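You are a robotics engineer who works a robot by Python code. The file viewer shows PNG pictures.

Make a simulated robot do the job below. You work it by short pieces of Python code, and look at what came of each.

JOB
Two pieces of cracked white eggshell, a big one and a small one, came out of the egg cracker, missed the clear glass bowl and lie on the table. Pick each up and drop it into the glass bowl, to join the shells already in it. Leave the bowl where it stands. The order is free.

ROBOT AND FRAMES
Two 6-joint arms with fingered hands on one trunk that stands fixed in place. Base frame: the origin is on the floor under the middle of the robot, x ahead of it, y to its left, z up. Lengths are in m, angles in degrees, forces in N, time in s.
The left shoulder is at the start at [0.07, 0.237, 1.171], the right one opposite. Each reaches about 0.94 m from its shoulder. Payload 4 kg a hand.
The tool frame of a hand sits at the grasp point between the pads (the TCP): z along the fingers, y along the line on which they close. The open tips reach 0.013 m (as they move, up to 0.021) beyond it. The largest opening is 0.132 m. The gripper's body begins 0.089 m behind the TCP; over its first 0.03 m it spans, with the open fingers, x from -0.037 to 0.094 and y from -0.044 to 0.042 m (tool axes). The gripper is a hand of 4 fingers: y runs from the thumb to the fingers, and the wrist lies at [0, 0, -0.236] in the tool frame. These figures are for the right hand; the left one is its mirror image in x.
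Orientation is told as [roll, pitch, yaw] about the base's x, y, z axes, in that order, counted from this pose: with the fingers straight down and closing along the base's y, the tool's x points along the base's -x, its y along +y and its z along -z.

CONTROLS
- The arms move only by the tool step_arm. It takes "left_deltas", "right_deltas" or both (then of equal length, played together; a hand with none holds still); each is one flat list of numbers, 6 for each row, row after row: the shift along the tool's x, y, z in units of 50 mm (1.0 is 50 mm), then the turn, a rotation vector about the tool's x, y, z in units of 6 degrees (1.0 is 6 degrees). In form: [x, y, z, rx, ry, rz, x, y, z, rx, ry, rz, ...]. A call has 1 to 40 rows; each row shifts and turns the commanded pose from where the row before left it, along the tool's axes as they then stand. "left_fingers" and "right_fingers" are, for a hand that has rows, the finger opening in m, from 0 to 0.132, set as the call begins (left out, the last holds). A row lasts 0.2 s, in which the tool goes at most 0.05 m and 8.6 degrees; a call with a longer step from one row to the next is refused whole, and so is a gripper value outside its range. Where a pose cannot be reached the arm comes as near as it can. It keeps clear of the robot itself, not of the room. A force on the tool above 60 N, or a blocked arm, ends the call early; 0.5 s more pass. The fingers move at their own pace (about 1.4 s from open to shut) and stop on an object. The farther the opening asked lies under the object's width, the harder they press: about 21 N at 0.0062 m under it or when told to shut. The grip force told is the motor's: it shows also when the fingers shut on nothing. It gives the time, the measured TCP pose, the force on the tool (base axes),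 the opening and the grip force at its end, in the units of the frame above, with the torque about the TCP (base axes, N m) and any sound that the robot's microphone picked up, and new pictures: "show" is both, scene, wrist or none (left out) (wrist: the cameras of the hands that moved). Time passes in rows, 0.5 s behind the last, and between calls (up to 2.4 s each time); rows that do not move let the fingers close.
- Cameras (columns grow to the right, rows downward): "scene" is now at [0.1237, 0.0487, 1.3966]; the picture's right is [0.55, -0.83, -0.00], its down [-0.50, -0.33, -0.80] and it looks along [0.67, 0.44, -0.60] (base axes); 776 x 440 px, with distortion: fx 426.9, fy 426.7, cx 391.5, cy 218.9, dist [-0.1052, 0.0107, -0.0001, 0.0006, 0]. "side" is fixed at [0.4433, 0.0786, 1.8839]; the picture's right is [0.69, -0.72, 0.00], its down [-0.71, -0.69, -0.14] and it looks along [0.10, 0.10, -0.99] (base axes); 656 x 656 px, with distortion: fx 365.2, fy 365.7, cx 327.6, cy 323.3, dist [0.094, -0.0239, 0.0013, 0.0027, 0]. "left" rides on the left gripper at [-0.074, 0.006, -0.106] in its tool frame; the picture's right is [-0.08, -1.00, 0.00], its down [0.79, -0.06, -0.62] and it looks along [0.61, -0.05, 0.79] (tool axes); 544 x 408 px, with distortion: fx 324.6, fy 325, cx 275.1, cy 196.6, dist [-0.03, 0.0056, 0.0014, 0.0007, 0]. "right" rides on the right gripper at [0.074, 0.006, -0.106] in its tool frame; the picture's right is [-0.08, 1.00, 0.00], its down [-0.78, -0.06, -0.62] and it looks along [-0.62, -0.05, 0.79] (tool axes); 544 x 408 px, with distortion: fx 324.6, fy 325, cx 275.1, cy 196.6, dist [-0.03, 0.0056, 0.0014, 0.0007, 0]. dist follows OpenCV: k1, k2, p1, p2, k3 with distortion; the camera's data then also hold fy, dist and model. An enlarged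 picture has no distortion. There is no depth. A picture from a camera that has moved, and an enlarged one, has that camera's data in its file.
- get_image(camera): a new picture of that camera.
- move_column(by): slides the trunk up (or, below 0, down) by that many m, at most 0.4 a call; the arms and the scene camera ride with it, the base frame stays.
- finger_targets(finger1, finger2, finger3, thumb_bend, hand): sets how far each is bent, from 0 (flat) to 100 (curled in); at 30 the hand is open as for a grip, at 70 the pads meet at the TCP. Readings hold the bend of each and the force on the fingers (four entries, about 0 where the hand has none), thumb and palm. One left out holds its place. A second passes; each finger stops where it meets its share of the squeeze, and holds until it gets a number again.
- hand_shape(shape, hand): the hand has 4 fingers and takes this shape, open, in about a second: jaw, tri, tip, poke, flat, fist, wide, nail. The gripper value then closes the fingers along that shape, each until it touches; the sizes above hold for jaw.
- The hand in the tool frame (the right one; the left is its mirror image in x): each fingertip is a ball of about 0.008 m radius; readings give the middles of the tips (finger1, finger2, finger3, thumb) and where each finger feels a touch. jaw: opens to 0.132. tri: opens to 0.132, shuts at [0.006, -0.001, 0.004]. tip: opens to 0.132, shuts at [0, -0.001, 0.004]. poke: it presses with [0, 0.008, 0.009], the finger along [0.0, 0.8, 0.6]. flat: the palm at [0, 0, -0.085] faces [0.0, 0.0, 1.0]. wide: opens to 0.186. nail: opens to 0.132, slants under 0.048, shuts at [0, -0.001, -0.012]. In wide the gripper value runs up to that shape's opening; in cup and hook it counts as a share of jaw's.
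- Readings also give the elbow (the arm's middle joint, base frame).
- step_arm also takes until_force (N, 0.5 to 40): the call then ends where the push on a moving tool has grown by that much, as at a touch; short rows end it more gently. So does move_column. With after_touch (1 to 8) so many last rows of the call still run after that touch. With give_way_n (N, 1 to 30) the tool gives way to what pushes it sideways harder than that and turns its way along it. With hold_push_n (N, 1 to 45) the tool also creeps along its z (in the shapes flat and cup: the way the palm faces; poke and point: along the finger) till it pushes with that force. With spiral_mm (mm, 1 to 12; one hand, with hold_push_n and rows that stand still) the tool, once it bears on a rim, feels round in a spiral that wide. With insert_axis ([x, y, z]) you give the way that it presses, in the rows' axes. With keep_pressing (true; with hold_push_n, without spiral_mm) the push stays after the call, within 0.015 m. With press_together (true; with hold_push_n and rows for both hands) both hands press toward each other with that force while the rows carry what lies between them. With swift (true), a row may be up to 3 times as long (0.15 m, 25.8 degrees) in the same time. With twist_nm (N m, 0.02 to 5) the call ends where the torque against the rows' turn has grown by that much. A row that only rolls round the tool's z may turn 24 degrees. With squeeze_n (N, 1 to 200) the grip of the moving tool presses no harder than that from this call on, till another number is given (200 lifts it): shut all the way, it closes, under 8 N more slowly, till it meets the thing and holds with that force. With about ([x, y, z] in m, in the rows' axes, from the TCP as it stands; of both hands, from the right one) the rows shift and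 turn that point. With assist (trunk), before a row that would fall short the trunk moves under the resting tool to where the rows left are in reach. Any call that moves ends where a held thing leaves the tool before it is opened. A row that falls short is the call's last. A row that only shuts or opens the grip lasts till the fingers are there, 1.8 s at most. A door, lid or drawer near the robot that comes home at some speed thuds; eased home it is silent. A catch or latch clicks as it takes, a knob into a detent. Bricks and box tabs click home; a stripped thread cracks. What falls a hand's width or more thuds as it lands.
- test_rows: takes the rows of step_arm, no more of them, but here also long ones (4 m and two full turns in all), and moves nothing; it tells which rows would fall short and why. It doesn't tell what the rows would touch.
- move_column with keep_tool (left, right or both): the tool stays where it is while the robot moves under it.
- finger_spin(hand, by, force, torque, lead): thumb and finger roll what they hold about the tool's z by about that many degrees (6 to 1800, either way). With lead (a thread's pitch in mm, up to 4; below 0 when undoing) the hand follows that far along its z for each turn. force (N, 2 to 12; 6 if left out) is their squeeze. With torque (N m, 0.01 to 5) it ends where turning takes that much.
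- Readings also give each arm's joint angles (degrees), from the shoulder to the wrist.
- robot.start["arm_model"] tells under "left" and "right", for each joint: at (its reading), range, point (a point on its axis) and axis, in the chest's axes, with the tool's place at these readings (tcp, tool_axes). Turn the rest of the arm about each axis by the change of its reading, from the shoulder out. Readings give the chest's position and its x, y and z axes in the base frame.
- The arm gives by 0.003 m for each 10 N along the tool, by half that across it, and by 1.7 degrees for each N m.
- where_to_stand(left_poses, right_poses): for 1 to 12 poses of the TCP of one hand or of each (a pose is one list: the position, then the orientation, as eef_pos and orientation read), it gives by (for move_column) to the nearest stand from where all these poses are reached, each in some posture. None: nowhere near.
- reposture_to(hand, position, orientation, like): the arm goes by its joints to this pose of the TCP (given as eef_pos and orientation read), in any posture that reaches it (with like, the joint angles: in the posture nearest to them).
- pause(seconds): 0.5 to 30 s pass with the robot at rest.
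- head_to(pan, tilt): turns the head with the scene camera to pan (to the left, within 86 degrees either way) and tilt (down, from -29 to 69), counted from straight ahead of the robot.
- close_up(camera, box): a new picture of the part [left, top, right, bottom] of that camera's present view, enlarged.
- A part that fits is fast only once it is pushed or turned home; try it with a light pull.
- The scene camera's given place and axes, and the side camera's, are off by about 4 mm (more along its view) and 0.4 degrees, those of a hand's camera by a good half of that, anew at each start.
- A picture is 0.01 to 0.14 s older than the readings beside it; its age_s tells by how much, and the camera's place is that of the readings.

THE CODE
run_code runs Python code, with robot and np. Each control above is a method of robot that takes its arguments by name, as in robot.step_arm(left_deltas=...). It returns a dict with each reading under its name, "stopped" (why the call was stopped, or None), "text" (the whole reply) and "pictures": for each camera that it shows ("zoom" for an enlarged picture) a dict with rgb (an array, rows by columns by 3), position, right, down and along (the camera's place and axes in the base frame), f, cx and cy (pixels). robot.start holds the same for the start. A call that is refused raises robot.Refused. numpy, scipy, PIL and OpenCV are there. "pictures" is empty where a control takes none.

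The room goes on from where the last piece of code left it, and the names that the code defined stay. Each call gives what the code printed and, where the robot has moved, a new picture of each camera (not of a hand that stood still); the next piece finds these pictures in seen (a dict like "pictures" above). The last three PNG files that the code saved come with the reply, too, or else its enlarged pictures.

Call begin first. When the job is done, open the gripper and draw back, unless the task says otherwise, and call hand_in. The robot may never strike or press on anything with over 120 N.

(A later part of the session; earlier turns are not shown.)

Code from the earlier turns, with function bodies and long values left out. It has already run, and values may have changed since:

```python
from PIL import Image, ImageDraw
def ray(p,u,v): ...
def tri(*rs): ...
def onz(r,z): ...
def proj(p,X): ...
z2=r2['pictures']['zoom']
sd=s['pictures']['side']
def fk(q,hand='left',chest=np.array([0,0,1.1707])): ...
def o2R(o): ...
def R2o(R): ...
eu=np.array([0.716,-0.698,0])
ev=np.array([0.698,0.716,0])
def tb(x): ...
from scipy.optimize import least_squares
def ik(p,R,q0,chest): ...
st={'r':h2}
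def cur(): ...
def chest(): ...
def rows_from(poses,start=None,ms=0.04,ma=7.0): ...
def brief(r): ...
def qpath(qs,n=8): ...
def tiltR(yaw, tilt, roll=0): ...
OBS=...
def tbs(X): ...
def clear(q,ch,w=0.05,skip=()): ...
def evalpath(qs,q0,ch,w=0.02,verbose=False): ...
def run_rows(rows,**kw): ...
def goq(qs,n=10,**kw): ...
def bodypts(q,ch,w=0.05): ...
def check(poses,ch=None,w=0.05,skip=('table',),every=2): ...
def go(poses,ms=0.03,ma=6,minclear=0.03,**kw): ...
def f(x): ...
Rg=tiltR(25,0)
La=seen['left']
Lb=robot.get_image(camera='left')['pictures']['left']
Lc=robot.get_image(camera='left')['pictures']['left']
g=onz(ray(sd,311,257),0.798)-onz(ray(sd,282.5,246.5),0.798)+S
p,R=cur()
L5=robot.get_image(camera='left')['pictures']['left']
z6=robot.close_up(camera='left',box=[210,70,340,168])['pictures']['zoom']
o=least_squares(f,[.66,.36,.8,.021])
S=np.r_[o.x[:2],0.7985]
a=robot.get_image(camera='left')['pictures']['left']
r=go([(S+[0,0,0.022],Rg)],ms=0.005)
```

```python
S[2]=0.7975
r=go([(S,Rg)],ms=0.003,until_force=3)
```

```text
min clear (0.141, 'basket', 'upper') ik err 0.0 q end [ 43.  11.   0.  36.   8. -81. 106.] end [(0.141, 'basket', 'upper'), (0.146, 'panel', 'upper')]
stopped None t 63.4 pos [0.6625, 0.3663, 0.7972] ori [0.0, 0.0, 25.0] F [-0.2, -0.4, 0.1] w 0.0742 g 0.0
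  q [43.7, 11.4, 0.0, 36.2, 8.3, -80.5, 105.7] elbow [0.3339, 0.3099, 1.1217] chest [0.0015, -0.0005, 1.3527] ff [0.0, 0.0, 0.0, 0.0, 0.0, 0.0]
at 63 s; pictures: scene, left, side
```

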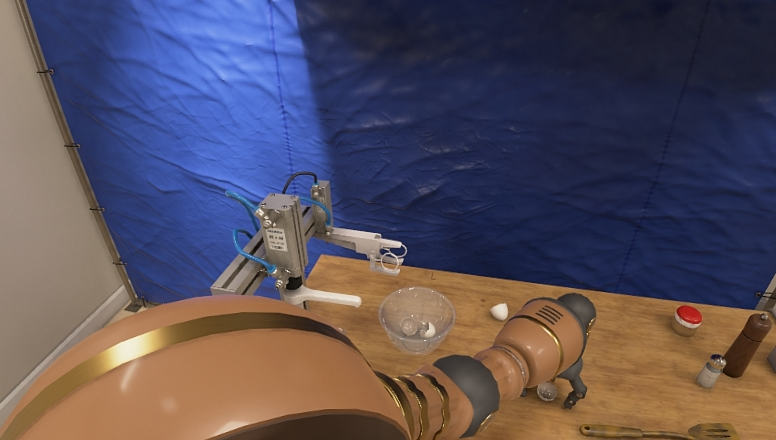

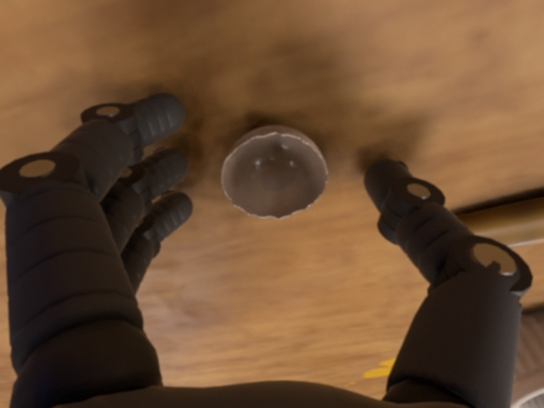

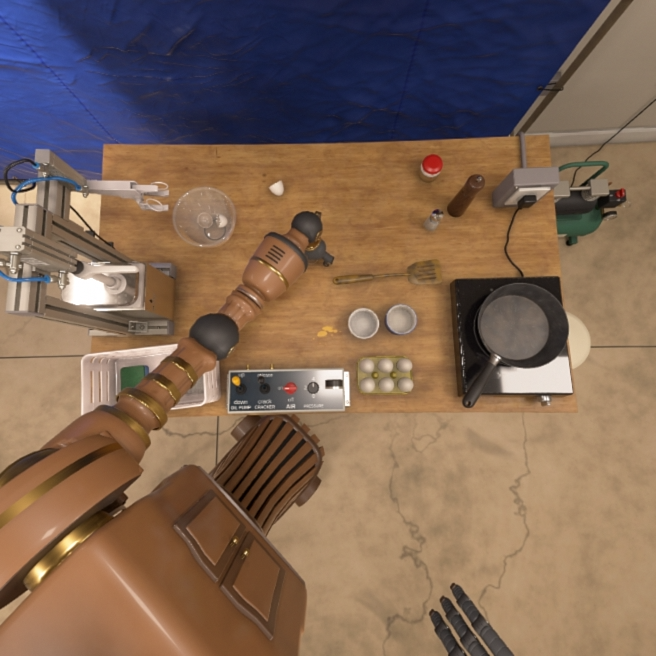

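```python
r=robot.step_arm(left_deltas=[0]*6*3,left_fingers=0.05,squeeze_n=1.5);brief(r)
r=robot.step_arm(left_deltas=[0]*6*8,left_fingers=0.0,squeeze_n=1.5);brief(r)
print(r['left_fingertips'],r['left_bend'])
```

```text
stopped None t 65.4 pos [0.6627, 0.3661, 0.7968] ori [0.0, 0.0, 25.0] F [-0.8, 0.0, 0.3] w 0.0494 g 0.0
  q [43.8, 11.4, 0.0, 35.8, 8.3, -80.3, 105.7] elbow [0.3353, 0.3069, 1.1226] chest [0.0014, -0.0005, 1.3527] ff [0.0, 0.0, 0.0, 0.0, 0.0, 0.1]
stopped None t 68.0 pos [0.6627, 0.3662, 0.7968] ori [0.0, 0.0, 25.0] F [-0.5, -0.3, 0.1] w 0.025 g 1.5
  q [43.8, 11.4, 0.0, 35.8, 8.3, -80.3, 105.7] elbow [0.3353, 0.3069, 1.1226] chest [0.0014, -0.0005, 1.3527] ff [0.1, 0.9, 0.0, 0.0, 1.1, 0.0]
  ! left_touch: [-, [-0.0015, 0.0186, 0.0023], -, [-0.0019, -0.0171, 0.0002]]
[[-0.023, 0.0161, 0.0049], [-0.0001, 0.0244, 0.0051], [0.0225, 0.0077, 0.0044], [0.0003, -0.0245, 0.0026]] [65.0, 60.0, 70.0, 60.0]
at 68 s; pictures: scene, left, side
```

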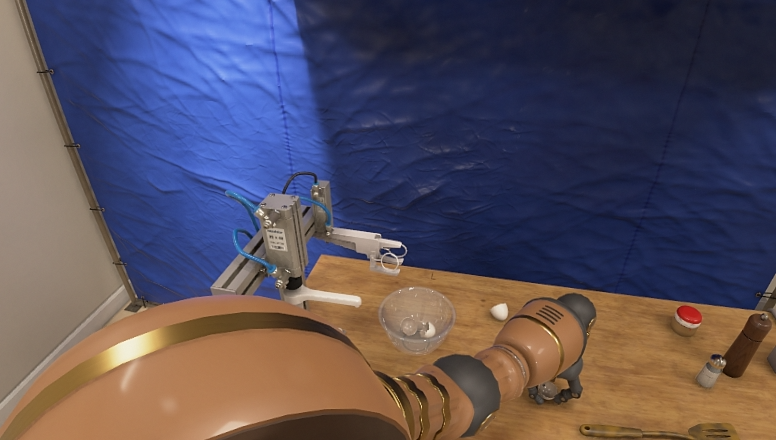

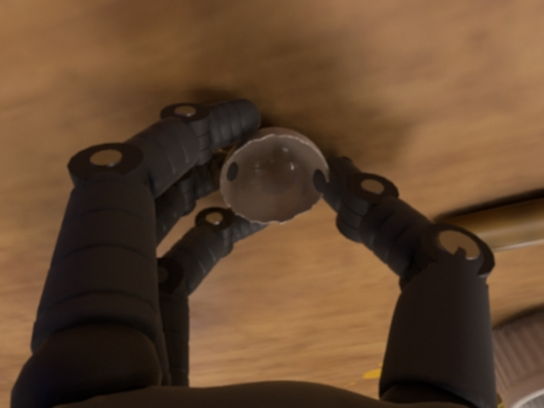

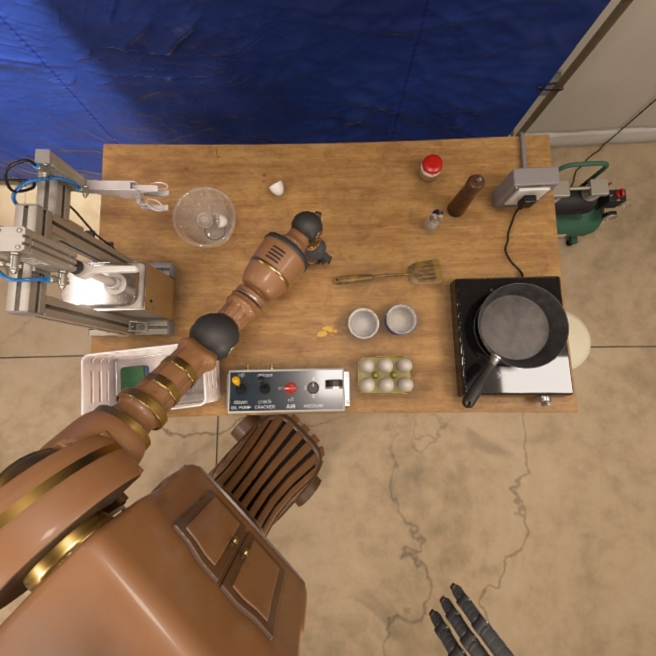

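```python
p,R=cur()
r=go([(p+[0,0,0.03],Rg)],ms=0.004)
print(r['left_fingertips'],r['left_bend'])
```

```text
min clear (0.132, 'basket', 'upper') ik err 0.0 q end [ 42.  12.   0.  45.   9. -87. 106.] end [(0.132, 'basket', 'upper'), (0.137, 'panel', 'upper')]
stopped None t 69.9 pos [0.6635, 0.366, 0.8277] ori [0.0, -0.1, 25.0] F [-1.6, -0.5, 0.1] w 0.0246 g 1.4
  q [42.0, 11.9, 0.0, 44.3, 8.8, -86.9, 106.5] elbow [0.3276, 0.3098, 1.1133] chest [0.0014, -0.0005, 1.3527] ff [0.1, 0.7, 0.1, 0.0, 0.8, 0.0]
  ! left_touch: [-, [-0.0018, 0.0187, 0.0019], -, [-0.0012, -0.0164, -0.001]]
[[-0.023, 0.0161, 0.0049], [-0.0001, 0.0244, 0.0051], [0.0225, 0.0077, 0.0044], [0.0002, -0.0252, 0.0034]] [65.0, 60.0, 70.0, 60.0]
at 70 s; pictures: scene, left, side
```

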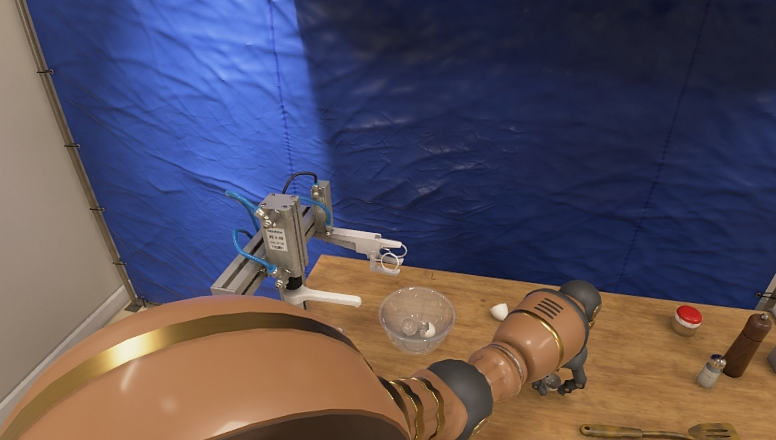

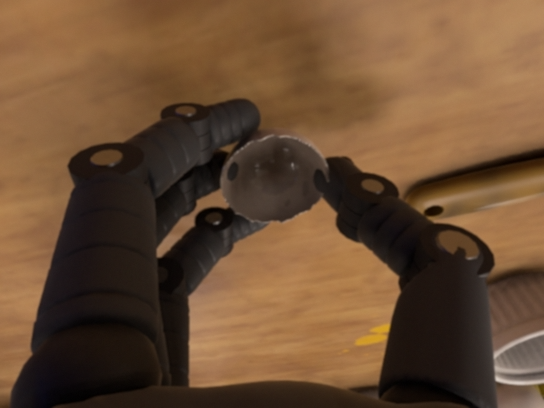

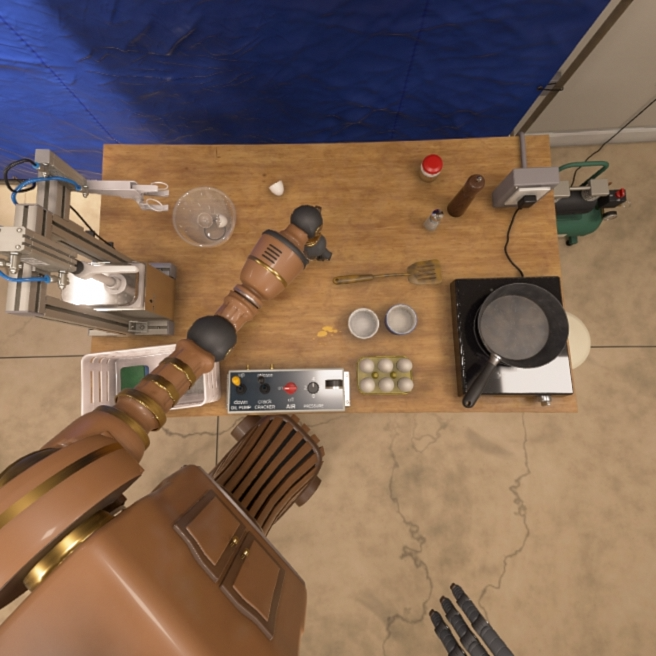

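```python
off=np.array([0.6263,0.4527,0.797])-onz(ray(z2,502,453),0.797);print('side offset',off)
bb=onz(ray(z2,223,388),0.783)+off;print('bowl base',bb)
for z in (.86,.87,.88,.89):
    c=onz(ray(z2,180,334),z)+off;print(z,c,np.linalg.norm(onz(ray(z2,52,338),z)-onz(ray(z2,309,328),z))/2)
# knuckle places in the tool frame
p,R=cur();Lh=seen['left']
for n,uv,x in [('f1 pip',(105,158),-.036),('f1 dip',(184,110),-.033),('th pip',(457,243),-.013),('th dip',(371,186),-.01)]:
    o_,d_=ray(Lh,*uv);o_=R.T@(o_-p);d_=R.T@d_;print(n,o_+d_*(x-o_[0])/d_[0])
B2=np.array([bb[0],bb[1],0])
Rr=tiltR(125,38,48)
check([((0.66,0.40,0.92),Rg),(B2+0.15*eu-0.02*ev+[0,0,0.93],Rr)])
check([((0.66,0.40,0.92),Rg),(B2+0.15*eu-0.02*ev+[0,0,0.93],Rr),(B2+0.02*eu+[0,0,0.92],Rr),(B2+0.01*eu+[0,0,0.88],Rr)])
```

```text
side offset [-0.0023  0.0037  0.    ]
bowl base [0.5182 0.6456 0.783 ]
0.86 [0.5192 0.6571 0.86  ] 0.09087919736760511
0.87 [0.5185 0.6515 0.87  ] 0.08999161852819106
0.88 [0.5177 0.6459 0.88  ] 0.08910403968877695
0.89 [0.5169 0.6403 0.89  ] 0.08821646084936297
f1 pip [-0.036   0.0381 -0.0485]
f1 dip [-0.033   0.0294 -0.0155]
th pip [-0.013  -0.0493 -0.044 ]
th dip [-0.01   -0.0326 -0.0153]
min clear (0.123, 'spout', 'upper') ik err 0.0 q end [  53.   15.    0.   33.  -26. -101.  152.] end [(0.141, 'fork', 'fing'), (0.143, 'spout', 'upper')]
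min clear (0.048, 'fork', 'fing') ik err 0.0 q end [ 38.  27.   0.  44. -16. -96. 147.] end [(0.051, 'spout', 'fore'), (0.056, 'fork', 'cam')]
at 70 s; pictures: none, as the robot has not moved
```

```python
OBS['fork']=([-.25,-.068,1.025],[-.022,.02,1.13]);OBS['spout']=([-.2,-.23,1.09],[-.055,-.2,1.13])
r=go([((0.66,0.40,0.92),Rg)],ms=0.012)
r=go([(B2+0.15*eu-0.02*ev+[0,0,0.935],Rr)],ms=0.012,ma=3)
```

```text
min clear (0.123, 'spout', 'upper') ik err 0.0 q end [  42.   17.    0.   58.   13. -101.  106.] end [(0.123, 'spout', 'upper'), (0.134, 'basket', 'upper')]
stopped None t 72.2 pos [0.6593, 0.4004, 0.9215] ori [-0.2, 0.2, 25.2] F [1.1, -0.3, -1.1] w 0.0244 g 1.5
  q [42.3, 16.9, 0.0, 57.9, 13.0, -101.4, 106.1] elbow [0.3258, 0.3425, 1.1204] chest [0.0013, -0.0004, 1.3527] ff [0.1, 0.8, 0.1, 0.1, 0.8, 0.0]
  ! left_touch: [-, [-0.0009, 0.0183, 0.0025], -, [-0.0024, -0.0175, -0.0011]]
min clear (0.124, 'spout', 'upper') ik err 0.0 q end [  52.   15.    0.   34.  -26. -102.  152.] end [(0.133, 'fork', 'fing'), (0.142, 'spout', 'upper')]
stopped None t 76.8 pos [0.6141, 0.5264, 0.9352] ori [30.2, -24.5, 70.2] F [0.6, -0.8, -0.3] w 0.0244 g 2.2
  q [52.8, 14.9, 0.0, 33.5, -26.7, -101.3, 151.7] elbow [0.3647, 0.327, 1.1707] chest [0.0015, -0.0004, 1.3527] ff [0.1, 0.8, 0.0, 0.0, 0.9, 0.1]
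  ! left_touch: [-, [-0.0013, 0.0188, 0.002], -, [-0.0015, -0.0174, -0.0008]]
at 77 s; pictures: scene, left, side
```

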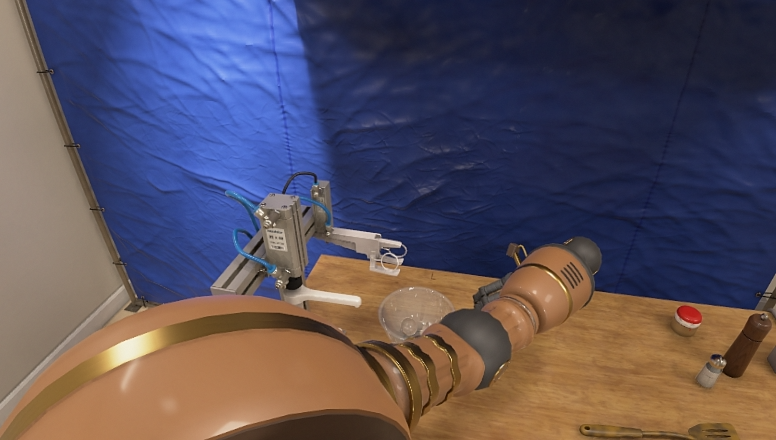

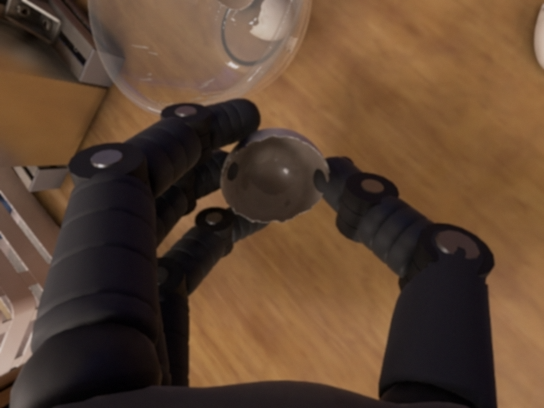

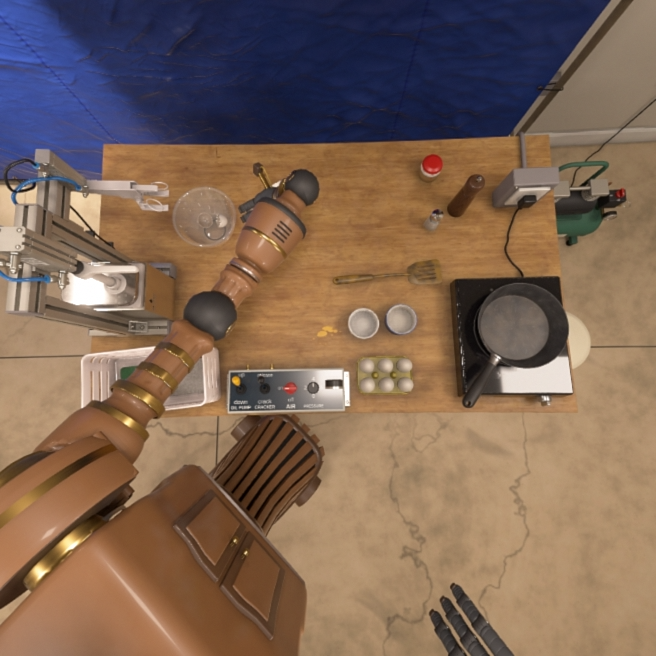

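```python
def overlay(p,name,c=None,z=0.88,rad=0.089,sc_=2):
    c=B2 if c is None else c
    im=Image.fromarray(p['rgb']).resize((p['rgb'].shape[1]*sc_,p['rgb'].shape[0]*sc_),Image.BICUBIC);d=ImageDraw.Draw(im)
    a=np.linspace(0,2*np.pi,48,endpoint=False)
    for zz,rr,col in ((z,rad,'red'),(0.783,0.032,'lime')):
        for u,v in (proj(p,np.stack([c[0]+rr*np.cos(a),c[1]+rr*np.sin(a),a*0+zz],1))+.5)*sc_: d.ellipse([u-2,v-2,u+2,v+2],fill=col)
    im.save(name)
L7=seen['left'];overlay(L7,'o1.png')
r=go([(B2+0.06*eu+[0,0,0.925],Rr)],ms=0.012,ma=3)
L8=robot.get_image(camera='left')['pictures']['left'];overlay(L8,'o2.png')
```

```text
min clear (0.053, 'fork', 'fing') ik err 0.0 q end [  43.   24.    0.   45.  -20. -102.  146.] end [(0.053, 'fork', 'fing'), (0.08, 'spout', 'fore')]
stopped None t 79.0 pos [0.5588, 0.604, 0.9242] ori [30.1, -24.4, 70.6] F [-0.7, 0.2, 0.1] w 0.0244 g 1.6
  q [43.0, 23.6, 0.0, 45.5, -19.6, -102.2, 146.5] elbow [0.3171, 0.3799, 1.1351] chest [0.0014, -0.0006, 1.3527] ff [0.1, 0.7, 0.0, 0.0, 0.8, 0.0]
  ! left_touch: [-, [-0.0004, 0.0185, 0.0016], -, [-0.0018, -0.0167, -0.0016]]
at 79 s; pictures: scene, left, side, o1.png, o2.png
```

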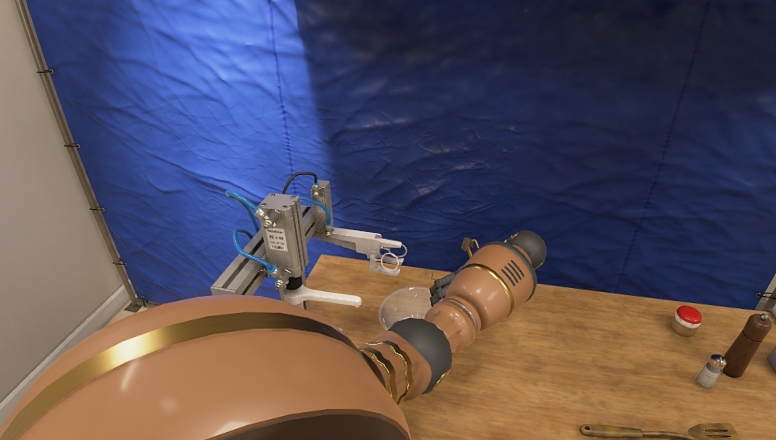

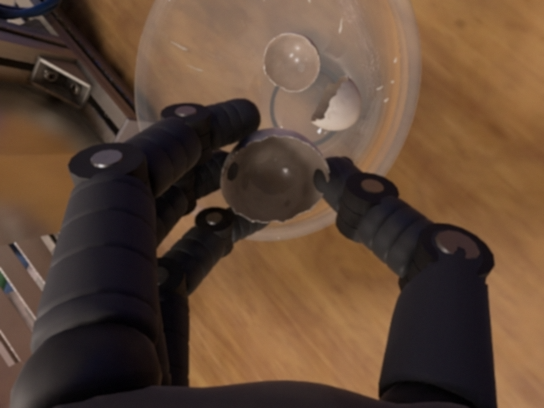

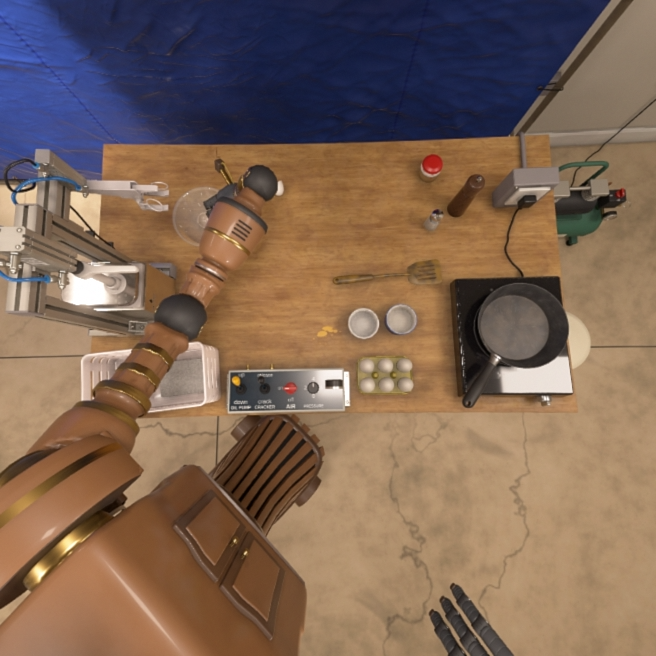

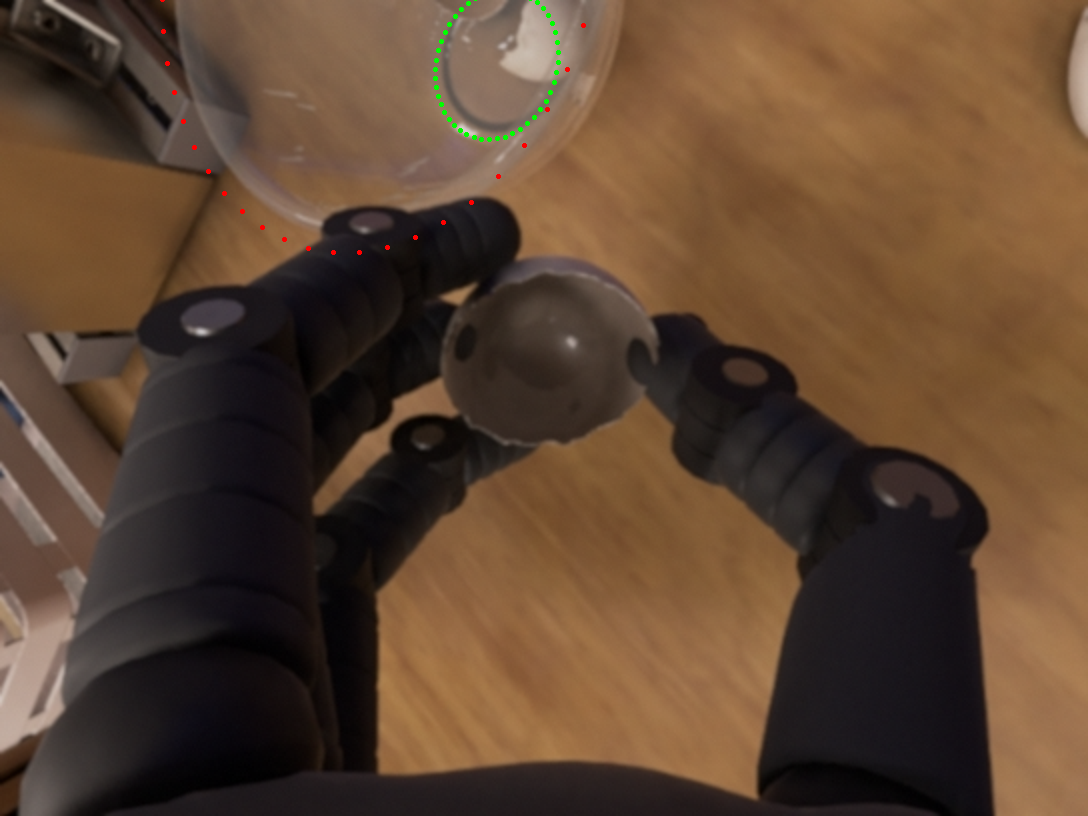

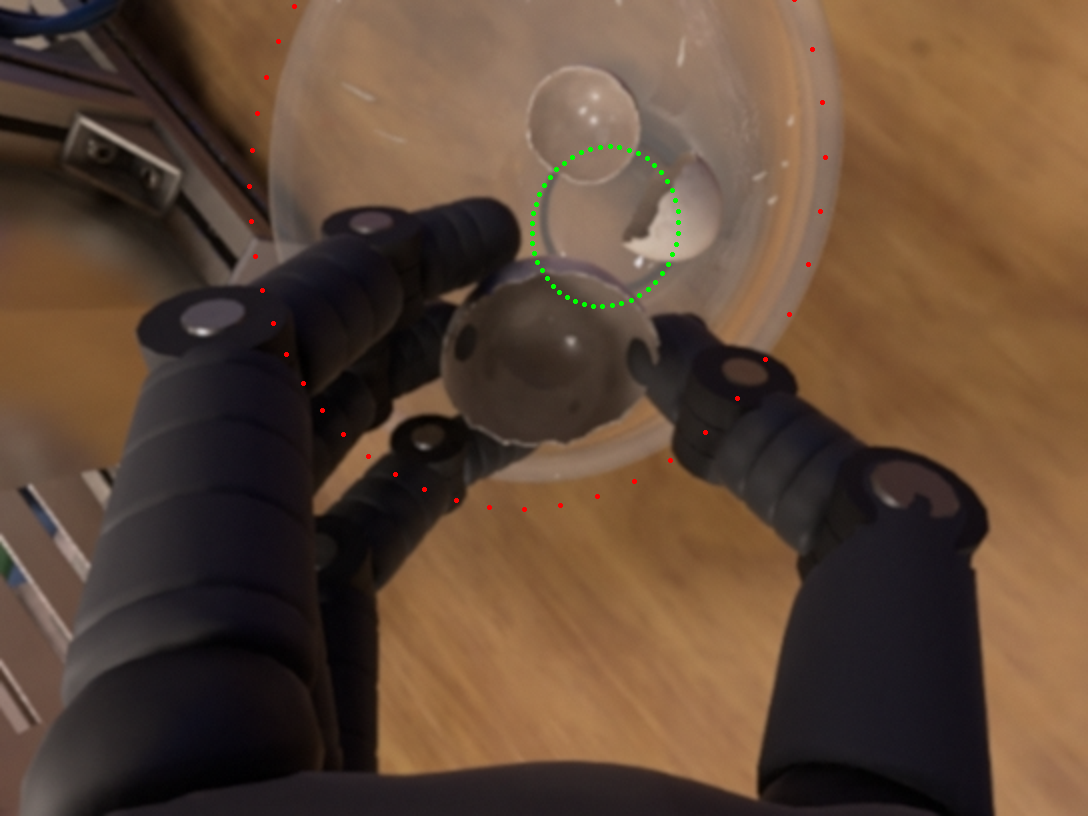

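```python
obs=[(L7,np.array([(176,5),(183,75),(205,135),(250,193),(305,225),(440,205),(500,160),(560,80)])/2-.25),
(L8,np.array([(310,2),(283,75),(269,160),(275,240),(560,483),(640,462),(790,325),(830,225),(843,120),(835,45),(818,2)])/2-.25)]
obs[0]=(L7,obs[0][1][:5])
a=np.linspace(0,2*np.pi,12,endpoint=False)
o=least_squares(f,[.52,.65,.88,.089]);print(o.x,np.std(o.fun))
B2=np.r_[o.x[:2],0];ZR=o.x[2];RR=o.x[3]
overlay(L8,'o2.png',z=ZR,rad=RR)
def bowlclear(P,T,w):
    pts=[]
    for x in (-.023,0,.023):
        ch_=[(np.array([x,w/2+.008,.005]),.009),(np.array([x,w/2+.019,-.014]),.012),(np.array([x,w/4+.036,-.047]),.014),(np.array([x,.033,-.095]),.016)]
        pts+=[(a0+(a1-a0)*t,r0+(r1-r0)*t) for (a0,r0),(a1,r1) in zip(ch_,ch_[1:]) for t in np.linspace(0,1,5)]
    ch_=[(np.array([0,-w/2-.009,.004]),.009),(np.array([0,-w/2-.018,-.014]),.012),(np.array([0,-w/4-.042,-.044]),.015),(np.array([0,-.033,-.095]),.018)]
    pts+=[(a0+(a1-a0)*t,r0+(r1-r0)*t) for (a0,r0),(a1,r1) in zip(ch_,ch_[1:]) for t in np.linspace(0,1,5)]
    pts+=[(np.array([x,y,z]),.01) for x in(-.03,.03) for y in(-.035,.035) for z in (-.095,-.12)]
    prof=np.array([(RR-.004,ZR),(RR-.010,ZR-.02),(RR-.017,ZR-.04),(RR-.028,ZR-.06),(RR-.045,ZR-.08)])
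    prof=np.concatenate([np.linspace(prof[i],prof[i+1],5) for i in range(4)])
    m=9
    for a_,r_ in pts:
        X=P+T@a_;rr=np.hypot(*(X[:2]-B2[:2]))
        m=min(m,np.min(np.hypot(prof[:,0]-rr,prof[:,1]-X[2]))-r_-.004)
    return round(m,3)
for du,dv in ((0,0),(0,-.005),(-.008,0),(.008,0)):
    print(du,dv,[(z,bowlclear(B2+du*eu+dv*ev+[0,0,z],Rr,0.06)) for z in (.88,.87,.86,.85)])
check([(B2+[0,0,0.905],Rr),(B2+[0,0,0.865],Rr)],w=0.04)
```

```text
[0.5239 0.6488 0.88   0.0863] 0.001047594497571007
0 0 [(0.88, np.float64(-0.005)), (0.87, np.float64(-0.009)), (0.86, np.float64(-0.012)), (0.85, np.float64(-0.014))]
0 -0.005 [(0.88, np.float64(-0.004)), (0.87, np.float64(-0.007)), (0.86, np.float64(-0.01)), (0.85, np.float64(-0.013))]
-0.008 0 [(0.88, np.float64(0.001)), (0.87, np.float64(-0.002)), (0.86, np.float64(-0.005)), (0.85, np.float64(-0.008))]
0.008 0 [(0.88, np.float64(-0.01)), (0.87, np.float64(-0.015)), (0.86, np.float64(-0.018)), (0.85, np.float64(-0.018))]
min clear (0.037, 'fork', 'cam') ik err 0.0 q end [ 40.  27.   0.  38. -16. -92. 148.] end [(0.047, 'fork', 'cam'), (0.051, 'spout', 'fore')]
at 79 s; pictures: o2.png
```

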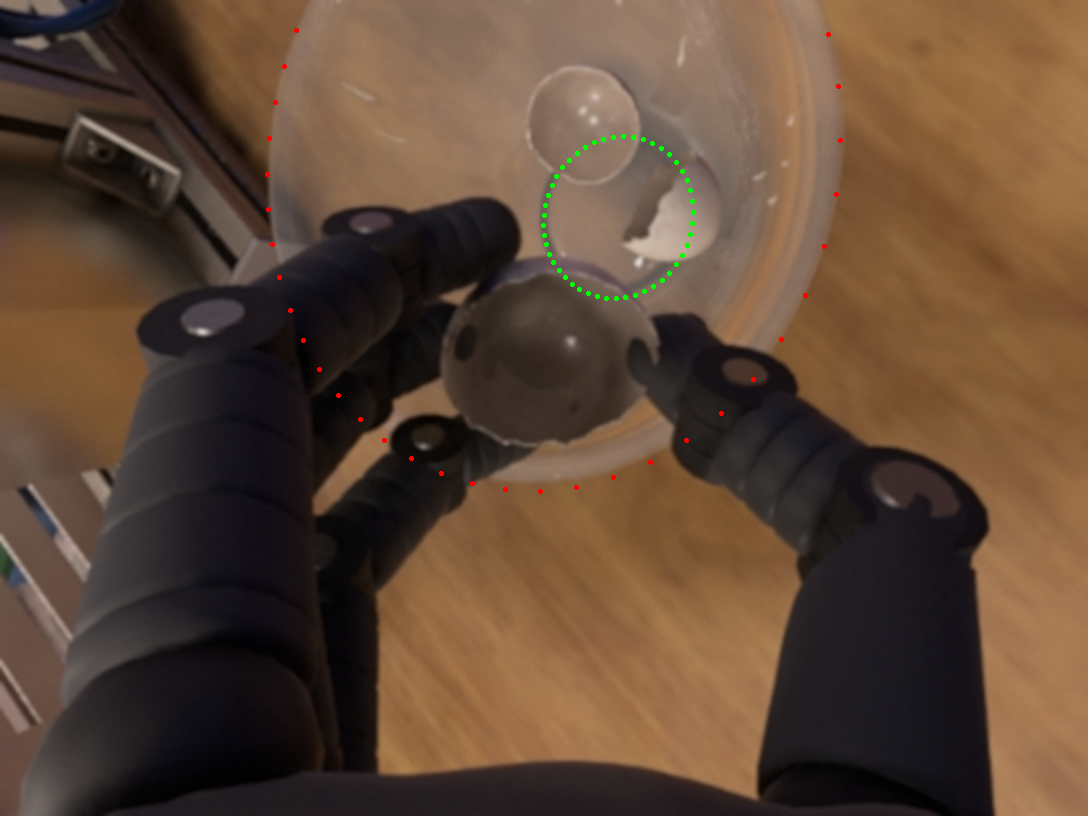

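```python
import itertools,time
t0=time.time();res=[]
ch=chest();qg=np.array(st['r']['left_joint angles'])
for hd,tl,ro in itertools.product((105,120,135),(25,32,40),(10,25,40,90)):
    R=tiltR(hd,tl,ro)
    dirh=np.array([np.cos(np.radians(hd)),np.sin(np.radians(hd)),0])
    for dd,z in ((0.005,0.88),(0.015,0.88),(0.01,0.865)):
        P=B2+dd*dirh+[0,0,z]
        q,e=ik(P,R,qg,ch)
        if e>0.002 or q[6]>168: continue
        c=clear(q,ch,0.05,('table',))[0];b=bowlclear(P,R,0.056)
        res.append((min(c[0],2*b),hd,tl,ro,dd,z,float(b),c,q.round(0)))
res.sort(key=lambda x:-x[0])
for x in res[:14]: print(x)
print(time.time()-t0)
```

```text
(np.float64(0.018), 135, 32, 90, 0.015, 0.88, 0.009, (0.028, 'spout', 'fore'), array([ 42.,  31.,   0.,  37.,  -7., -95., 111.]))
(np.float64(0.012), 105, 40, 25, 0.005, 0.88, 0.006, (0.016, 'spout', 'fore'), array([ 25.,  30.,   0.,  62., -13., -92., 156.]))
(np.float64(0.012), 120, 32, 40, 0.005, 0.88, 0.006, (0.019, 'spout', 'fore'), array([ 33.,  31.,   0.,  51.,  -6., -95., 150.]))
(0.012, 120, 32, 40, 0.015, 0.88, 0.011, (0.012, 'spout', 'fore'), array([ 33.,  32.,   0.,  51.,  -5., -95., 150.]))
(0.012, 120, 32, 90, 0.015, 0.88, 0.009, (0.012, 'spout', 'fore'), array([ 33.,  32.,   0.,  51.,  -5., -95., 100.]))
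(np.float64(0.012), 120, 40, 25, 0.005, 0.88, 0.006, (0.015, 'fork', 'cam'), array([ 35.,  28.,   0.,  47., -17., -95., 166.]))
(np.float64(0.012), 120, 40, 40, 0.015, 0.88, 0.006, (0.026, 'fork', 'cam'), array([ 35.,  29.,   0.,  48., -16., -94., 151.]))
(np.float64(0.012), 135, 25, 40, 0.01, 0.865, 0.006, (0.013, 'spout', 'fore'), array([ 40.,  33.,   0.,  39.,   1., -93., 160.]))
(np.float64(0.012), 135, 32, 40, 0.005, 0.88, 0.006, (0.016, 'fork', 'cam'), array([ 44.,  30.,   0.,  35.,  -8., -95., 161.]))
(0.012, 135, 32, 40, 0.015, 0.88, 0.011, (0.012, 'fork', 'cam'), array([ 42.,  31.,   0.,  37.,  -7., -95., 161.]))
(np.float64(0.012), 135, 40, 40, 0.015, 0.88, 0.006, (0.021, 'fork', 'cam'), array([ 49.,  28.,   0.,  24., -19., -92., 163.]))
(0.011, 135, 25, 40, 0.005, 0.88, 0.012, (0.011, 'fork', 'cam'), array([ 39.,  33.,   0.,  42.,   2., -96., 160.]))
(np.float64(0.01), 120, 40, 90, 0.015, 0.88, 0.005, (0.035, 'spout', 'fore'), array([ 35.,  29.,   0.,  48., -16., -94., 101.]))
(np.float64(0.01), 135, 25, 90, 0.005, 0.88, 0.005, (0.012, 'spout', 'fore'), array([ 39.,  33.,   0.,  42.,   2., -96., 110.]))
3.826622247695923
at 79 s; pictures: none, as the robot has not moved
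```

```python
res=[]
for cz,hd,tl,ro in itertools.product((1.353,1.39),(115,125,135),(30,35,40),(30,50,70,90,110)):
    ch=np.array([0,0,cz]);R=tiltR(hd,tl,ro)
    dirh=np.array([np.cos(np.radians(hd)),np.sin(np.radians(hd)),0])
    for dd,z in ((0.0,0.895),(0.01,0.89),(-0.01,0.90)):
        P=B2+dd*dirh+[0,0,z]
        q,e=ik(P,R,qg,ch)
        if e>0.002 or q[6]>168 or q[3]<15: continue
        c=clear(q,ch,0.05,('table',))[0];b=bowlclear(P,R,0.056)
        res.append((round(float(min(c[0],2.5*b)),3),cz,hd,tl,ro,dd,z,float(b),c,q.round(0)))
res.sort(key=lambda x:-x[0])
for x in res[:14]: print(x)
```

```text
(0.031, 1.353, 115, 40, 30, -0.01, 0.9, 0.013, (0.031, 'fork', 'cam'), array([ 32.,  28.,   0.,  56., -17., -98., 157.]))
(0.031, 1.39, 115, 40, 30, -0.01, 0.9, 0.013, (0.031, 'fork', 'cam'), array([ 33.,  26.,   0.,  49., -18., -92., 159.]))
(0.03, 1.353, 135, 30, 50, -0.01, 0.9, 0.012, (0.031, 'fork', 'cam'), array([ 43.,  30.,   0.,  40.,  -7., -99., 151.]))
(0.03, 1.39, 125, 30, 50, -0.01, 0.9, 0.012, (0.034, 'fork', 'cam'), array([ 38.,  29.,   0.,  43.,  -6., -93., 145.]))
(0.03, 1.39, 135, 30, 50, -0.01, 0.9, 0.012, (0.031, 'fork', 'cam'), array([ 47.,  28.,   0.,  28.,  -9., -90., 152.]))
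(0.029, 1.353, 125, 40, 30, -0.01, 0.9, 0.013, (0.029, 'fork', 'cam'), array([ 40.,  27.,   0.,  44., -18., -98., 164.]))
(0.029, 1.39, 125, 30, 50, 0.0, 0.895, 0.014, (0.029, 'fork', 'cam'), array([ 37.,  30.,   0.,  42.,  -6., -92., 144.]))
(0.029, 1.39, 125, 40, 30, -0.01, 0.9, 0.013, (0.029, 'fork', 'cam'), array([ 42.,  25.,   0.,  34., -20., -91., 167.]))
(0.029, 1.39, 135, 30, 70, 0.01, 0.89, 0.012, (0.029, 'fork', 'hand'), array([ 45.,  30.,   0.,  28.,  -7., -89., 132.]))
(0.029, 1.39, 135, 30, 110, 0.01, 0.89, 0.012, (0.029, 'fork', 'hand'), array([ 45.,  30.,   0.,  28.,  -7., -89.,  92.]))
(0.027, 1.353, 125, 35, 50, 0.01, 0.89, 0.011, (0.027, 'spout', 'fore'), array([ 37.,  30.,   0.,  47., -10., -97., 143.]))
(0.027, 1.353, 135, 35, 50, 0.01, 0.89, 0.011, (0.027, 'fork', 'cam'), array([ 44.,  29.,   0.,  34., -12., -96., 151.]))
(0.027, 1.39, 125, 35, 50, 0.01, 0.89, 0.011, (0.03, 'fork', 'cam'), array([ 39.,  28.,   0.,  37., -12., -90., 145.]))
(0.027, 1.39, 135, 30, 90, 0.01, 0.89, 0.011, (0.029, 'fork', 'hand'), array([ 45.,  30.,   0.,  28.,  -7., -89., 112.]))
at 79 s; pictures: none, as the robot has not moved
```

```python
r=robot.move_column(by=0.037,keep_tool='left');brief(r)
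Rr=tiltR(125,32,52)
PR=B2+[0,0,0.895]
print([float(bowlclear(B2+a*eu+[0,0,z],Rr,0.04)) for a,z in ((.05,.925),(.03,.92),(.012,.91),(0,.895))],bowlclear(PR,Rr,0.056))
r=go([(B2+0.05*eu+[0,0,0.925],Rr),(B2+0.02*eu+[0,0,0.917],Rr)],ms=0.008,ma=2,minclear=0.02)
r=go([(PR,Rr)],ms=0.005,ma=2,minclear=0.02,until_force=3)
```

```text
stopped None t 80.2 pos [0.559, 0.6036, 0.9239] ori [30.1, -24.4, 70.6] F [0.4, 0.6, 0.8] w 0.0244 g 1.0
  q [44.6, 22.4, 0.0, 37.0, -20.4, -95.7, 149.4] elbow [0.3242, 0.3719, 1.1781] chest [0.0014, 0.0008, 1.3895] ff [0.2, 0.7, 0.1, 0.1, 0.8, 0.1]
  ! left_touch: [-, [-0.0011, 0.0176, 0.0015], -, [-0.0016, -0.0167, -0.001]]
[0.018, 0.022, 0.022, 0.015] 0.011
min clear (0.037, 'fork', 'fing') ik err 0.0 q end [ 39.  28.   0.  44.  -9. -96. 143.] end [(0.037, 'fork', 'fing'), (0.047, 'spout', 'fore')]
stopped None t 82.2 pos [0.5392, 0.6347, 0.9164] ori [26.3, -18.5, 68.3] F [0.2, 0.2, 0.1] w 0.0244 g 1.0
  q [39.8, 28.1, 0.0, 43.0, -9.5, -95.0, 142.0] elbow [0.2958, 0.4027, 1.1682] chest [0.0013, 0.0011, 1.3895] ff [0.1, 0.7, 0.0, 0.0, 0.8, 0.0]
  ! left_touch: [-, [-0.0011, 0.0181, 0.0021], -, [-0.0023, -0.0169, -0.0007]]
min clear (0.034, 'fork', 'cam') ik err 0.0 q end [ 38.  29.   0.  42.  -8. -92. 143.] end [(0.034, 'fork', 'cam'), (0.034, 'spout', 'fore')]
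stopped None t 83.8 pos [0.5232, 0.6488, 0.8962] ori [26.1, -19.2, 68.2] F [0.5, 0.0, -0.3] w 0.0244 g 2.0
  q [37.5, 29.2, 0.0, 42.3, -8.2, -92.0, 142.7] elbow [0.284, 0.4119, 1.1622] chest [0.0013, 0.0009, 1.3895] ff [0.1, 0.7, 0.0, 0.0, 0.8, 0.0]
  ! left_touch: [-, [-0.0013, 0.0181, 0.0013], -, [-0.0018, -0.017, -0.0004]]
at 84 s; pictures: scene, right, left, side
```

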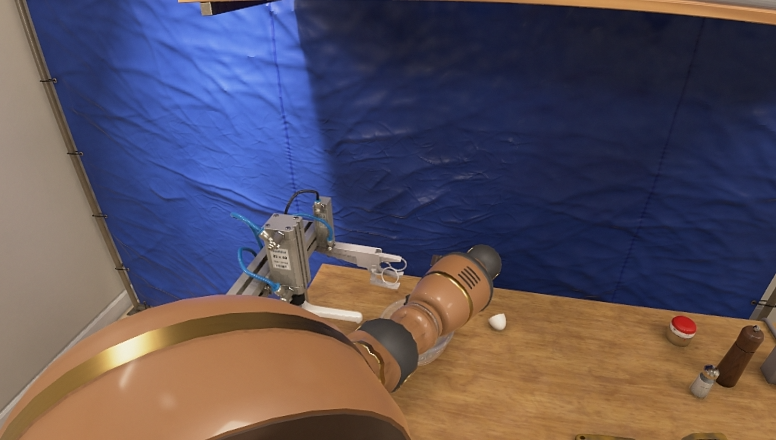

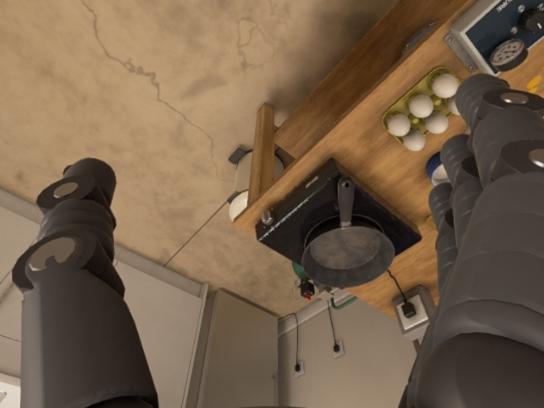

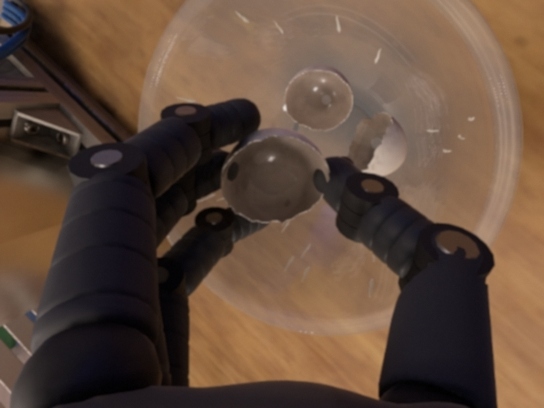

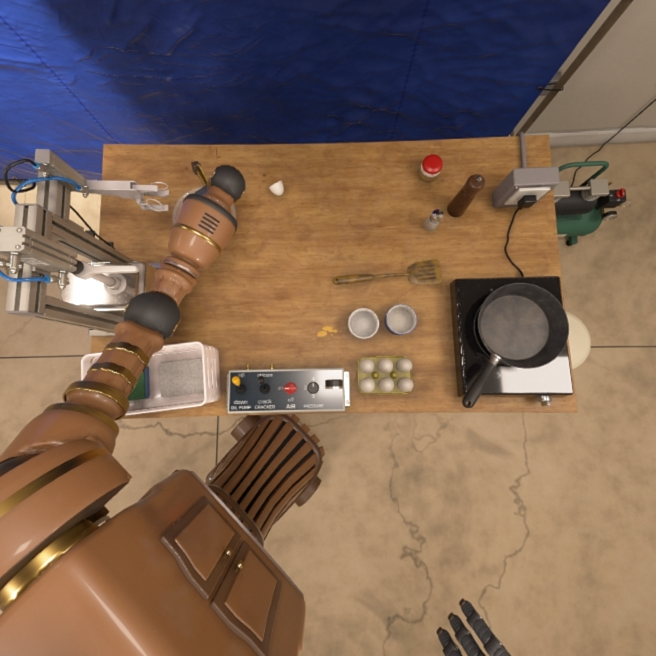

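```python
r=robot.step_arm(left_deltas=[0]*6*6,left_fingers=0.058);brief(r)
```

```text
stopped None t 86.2 pos [0.5237, 0.6488, 0.896] ori [26.1, -19.2, 68.2] F [0.1, -1.0, 0.0] w 0.0578 g 0.0
  q [37.6, 29.1, 0.0, 42.1, -8.3, -91.9, 142.7] elbow [0.2865, 0.411, 1.1616] chest [0.0014, 0.0008, 1.3895] ff [0.0, 0.1, 0.0, 0.0, 0.0, 0.0]
at 86 s; pictures: scene, left, side
```

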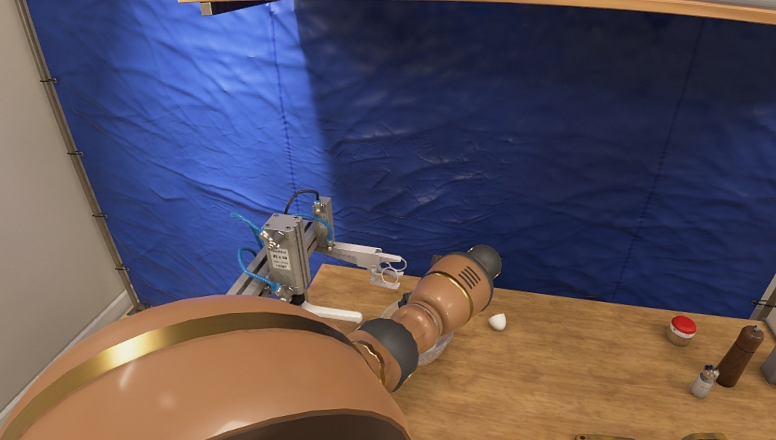

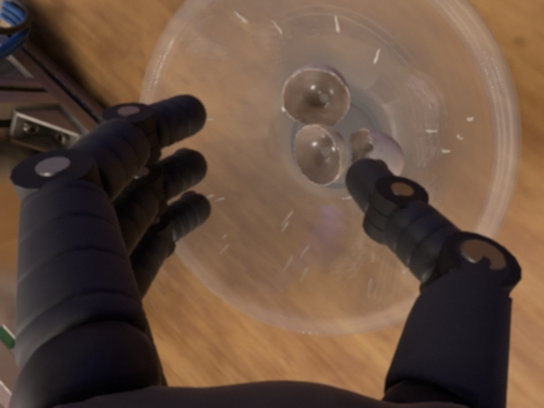

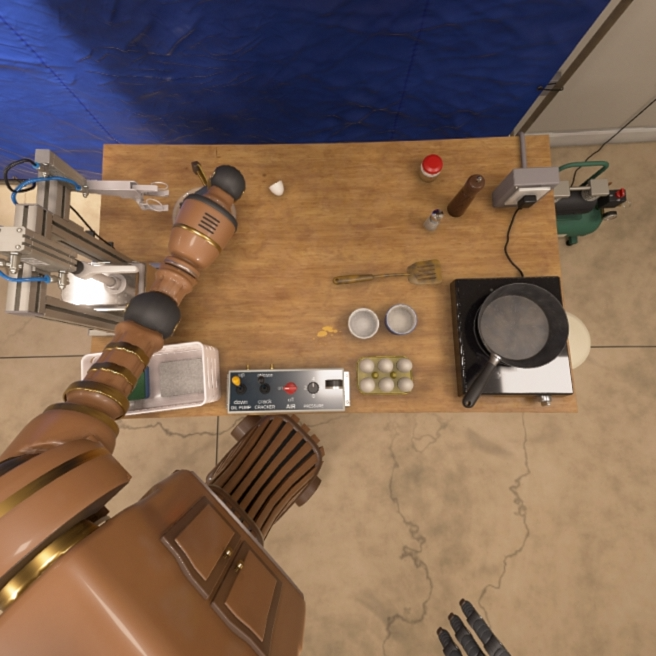

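```python
print([float(bowlclear(B2+a*eu+[0,0,z],Rr,0.058)) for a,z in ((.01,.915),(.03,.93),(.06,.94),(.1,.945))])
r=go([(B2+0.01*eu+[0,0,0.915],Rr),(B2+0.04*eu+[0,0,0.935],Rr),(B2+0.15*eu-0.04*ev+[0,0,0.945],Rr)],ms=0.012,ma=3,minclear=0.02)
zb=robot.close_up(camera='side',box=[247,158,307,218])['pictures']['zoom']
Image.fromarray(zb['rgb']).save('zb.png')
G=onz(ray(z2,479,212),0.802)+off;print(G)
for cz in (1.18,1.21,1.24,1.27):
    for hd,tl in ((30,20),(30,28),(45,22),(45,30),(55,28),(55,35),(67,35)):
        ch=np.array([0,0,cz]);R=tiltR(hd,tl,hd-67)
        q,e=ik(G,R,[50,20,0,40,0,-70,140],ch)
        if e<0.002: print(cz,hd,tl,q.round(0),clear(q,ch,skip=('table',)),'yslope',round(R[2,1],2))
```

```text
[0.021, 0.024, 0.028, 0.052]
min clear (0.038, 'fork', 'fing') ik err 0.0 q end [  46.   16.    0.   43.  -19. -102.  148.] end [(0.128, 'fork', 'fing'), (0.133, 'spout', 'upper')]
stopped None t 90.0 pos [0.6042, 0.5161, 0.943] ori [26.2, -19.3, 68.8] F [-0.2, 0.4, -0.7] w 0.0578 g 0.1
  q [47.2, 16.1, 0.0, 41.1, -19.1, -101.5, 148.3] elbow [0.3431, 0.3343, 1.1798] chest [0.0014, 0.0008, 1.3895] ff [0.0, 0.1, 0.0, 0.1, 0.0, 0.1]
[0.7476 0.5976 0.802 ]
1.18 30 28 [ 52.  29.   0.  40.  13. -68. 136.] [(0.046, 'basket', 'upper'), (0.076, 'fork', 'fore')] yslope -0.28
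1.18 45 22 [ 67.  25.   0.  16.   1. -64. 135.] [(0.087, 'spout', 'upper'), (0.102, 'fork', 'fore')] yslope -0.14
1.18 45 30 [ 52.  26.   0.  40.   2. -68. 140.] [(0.041, 'basket', 'upper'), (0.084, 'panel', 'upper')] yslope -0.19
1.18 55 28 [ 58.  24.   0.  30.  -5. -68. 140.] [(0.07, 'basket', 'upper'), (0.1, 'spout', 'upper')] yslope -0.1
1.18 55 35 [ 51.  23.   0.  42.  -8. -68. 143.] [(0.029, 'basket', 'upper'), (0.072, 'panel', 'upper')] yslope -0.12
1.18 67 35 [ 58.  21.   0.  29. -17. -67. 145.] [(0.067, 'basket', 'upper'), (0.094, 'panel', 'upper')] yslope 0.0
1.21 30 28 [ 52.  28.   0.  35.  13. -62. 136.] [(0.071, 'basket', 'upper'), (0.072, 'spout', 'upper')] yslope -0.28
1.21 45 30 [ 52.  25.   0.  35.   1. -63. 140.] [(0.066, 'basket', 'upper'), (0.088, 'spout', 'upper')] yslope -0.19
1.21 55 28 [ 61.  23.   0.  20.  -6. -61. 141.] [(0.097, 'spout', 'upper'), (0.112, 'basket', 'upper')] yslope -0.1
1.21 55 35 [ 51.  23.   0.  36.  -9. -63. 145.] [(0.055, 'basket', 'upper'), (0.094, 'panel', 'upper')] yslope -0.12
1.21 67 35 [ 62.  20.   0.  17. -20. -59. 148.] [(0.117, 'basket', 'upper'), (0.117, 'spout', 'upper')] yslope 0.0
1.24 30 28 [ 54.  27.   0.  26.  12. -56. 134.] [(0.069, 'spout', 'upper'), (0.081, 'fork', 'fore')] yslope -0.28
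1.24 45 30 [ 55.  24.   0.  26.  -0. -56. 140.] [(0.085, 'spout', 'upper'), (0.104, 'basket', 'upper')] yslope -0.19
1.24 55 35 [ 53.  22.   0.  28. -11. -56. 146.] [(0.092, 'basket', 'upper'), (0.1, 'spout', 'upper')] yslope -0.12
at 90 s; pictures: scene, left, side, zb.png
```

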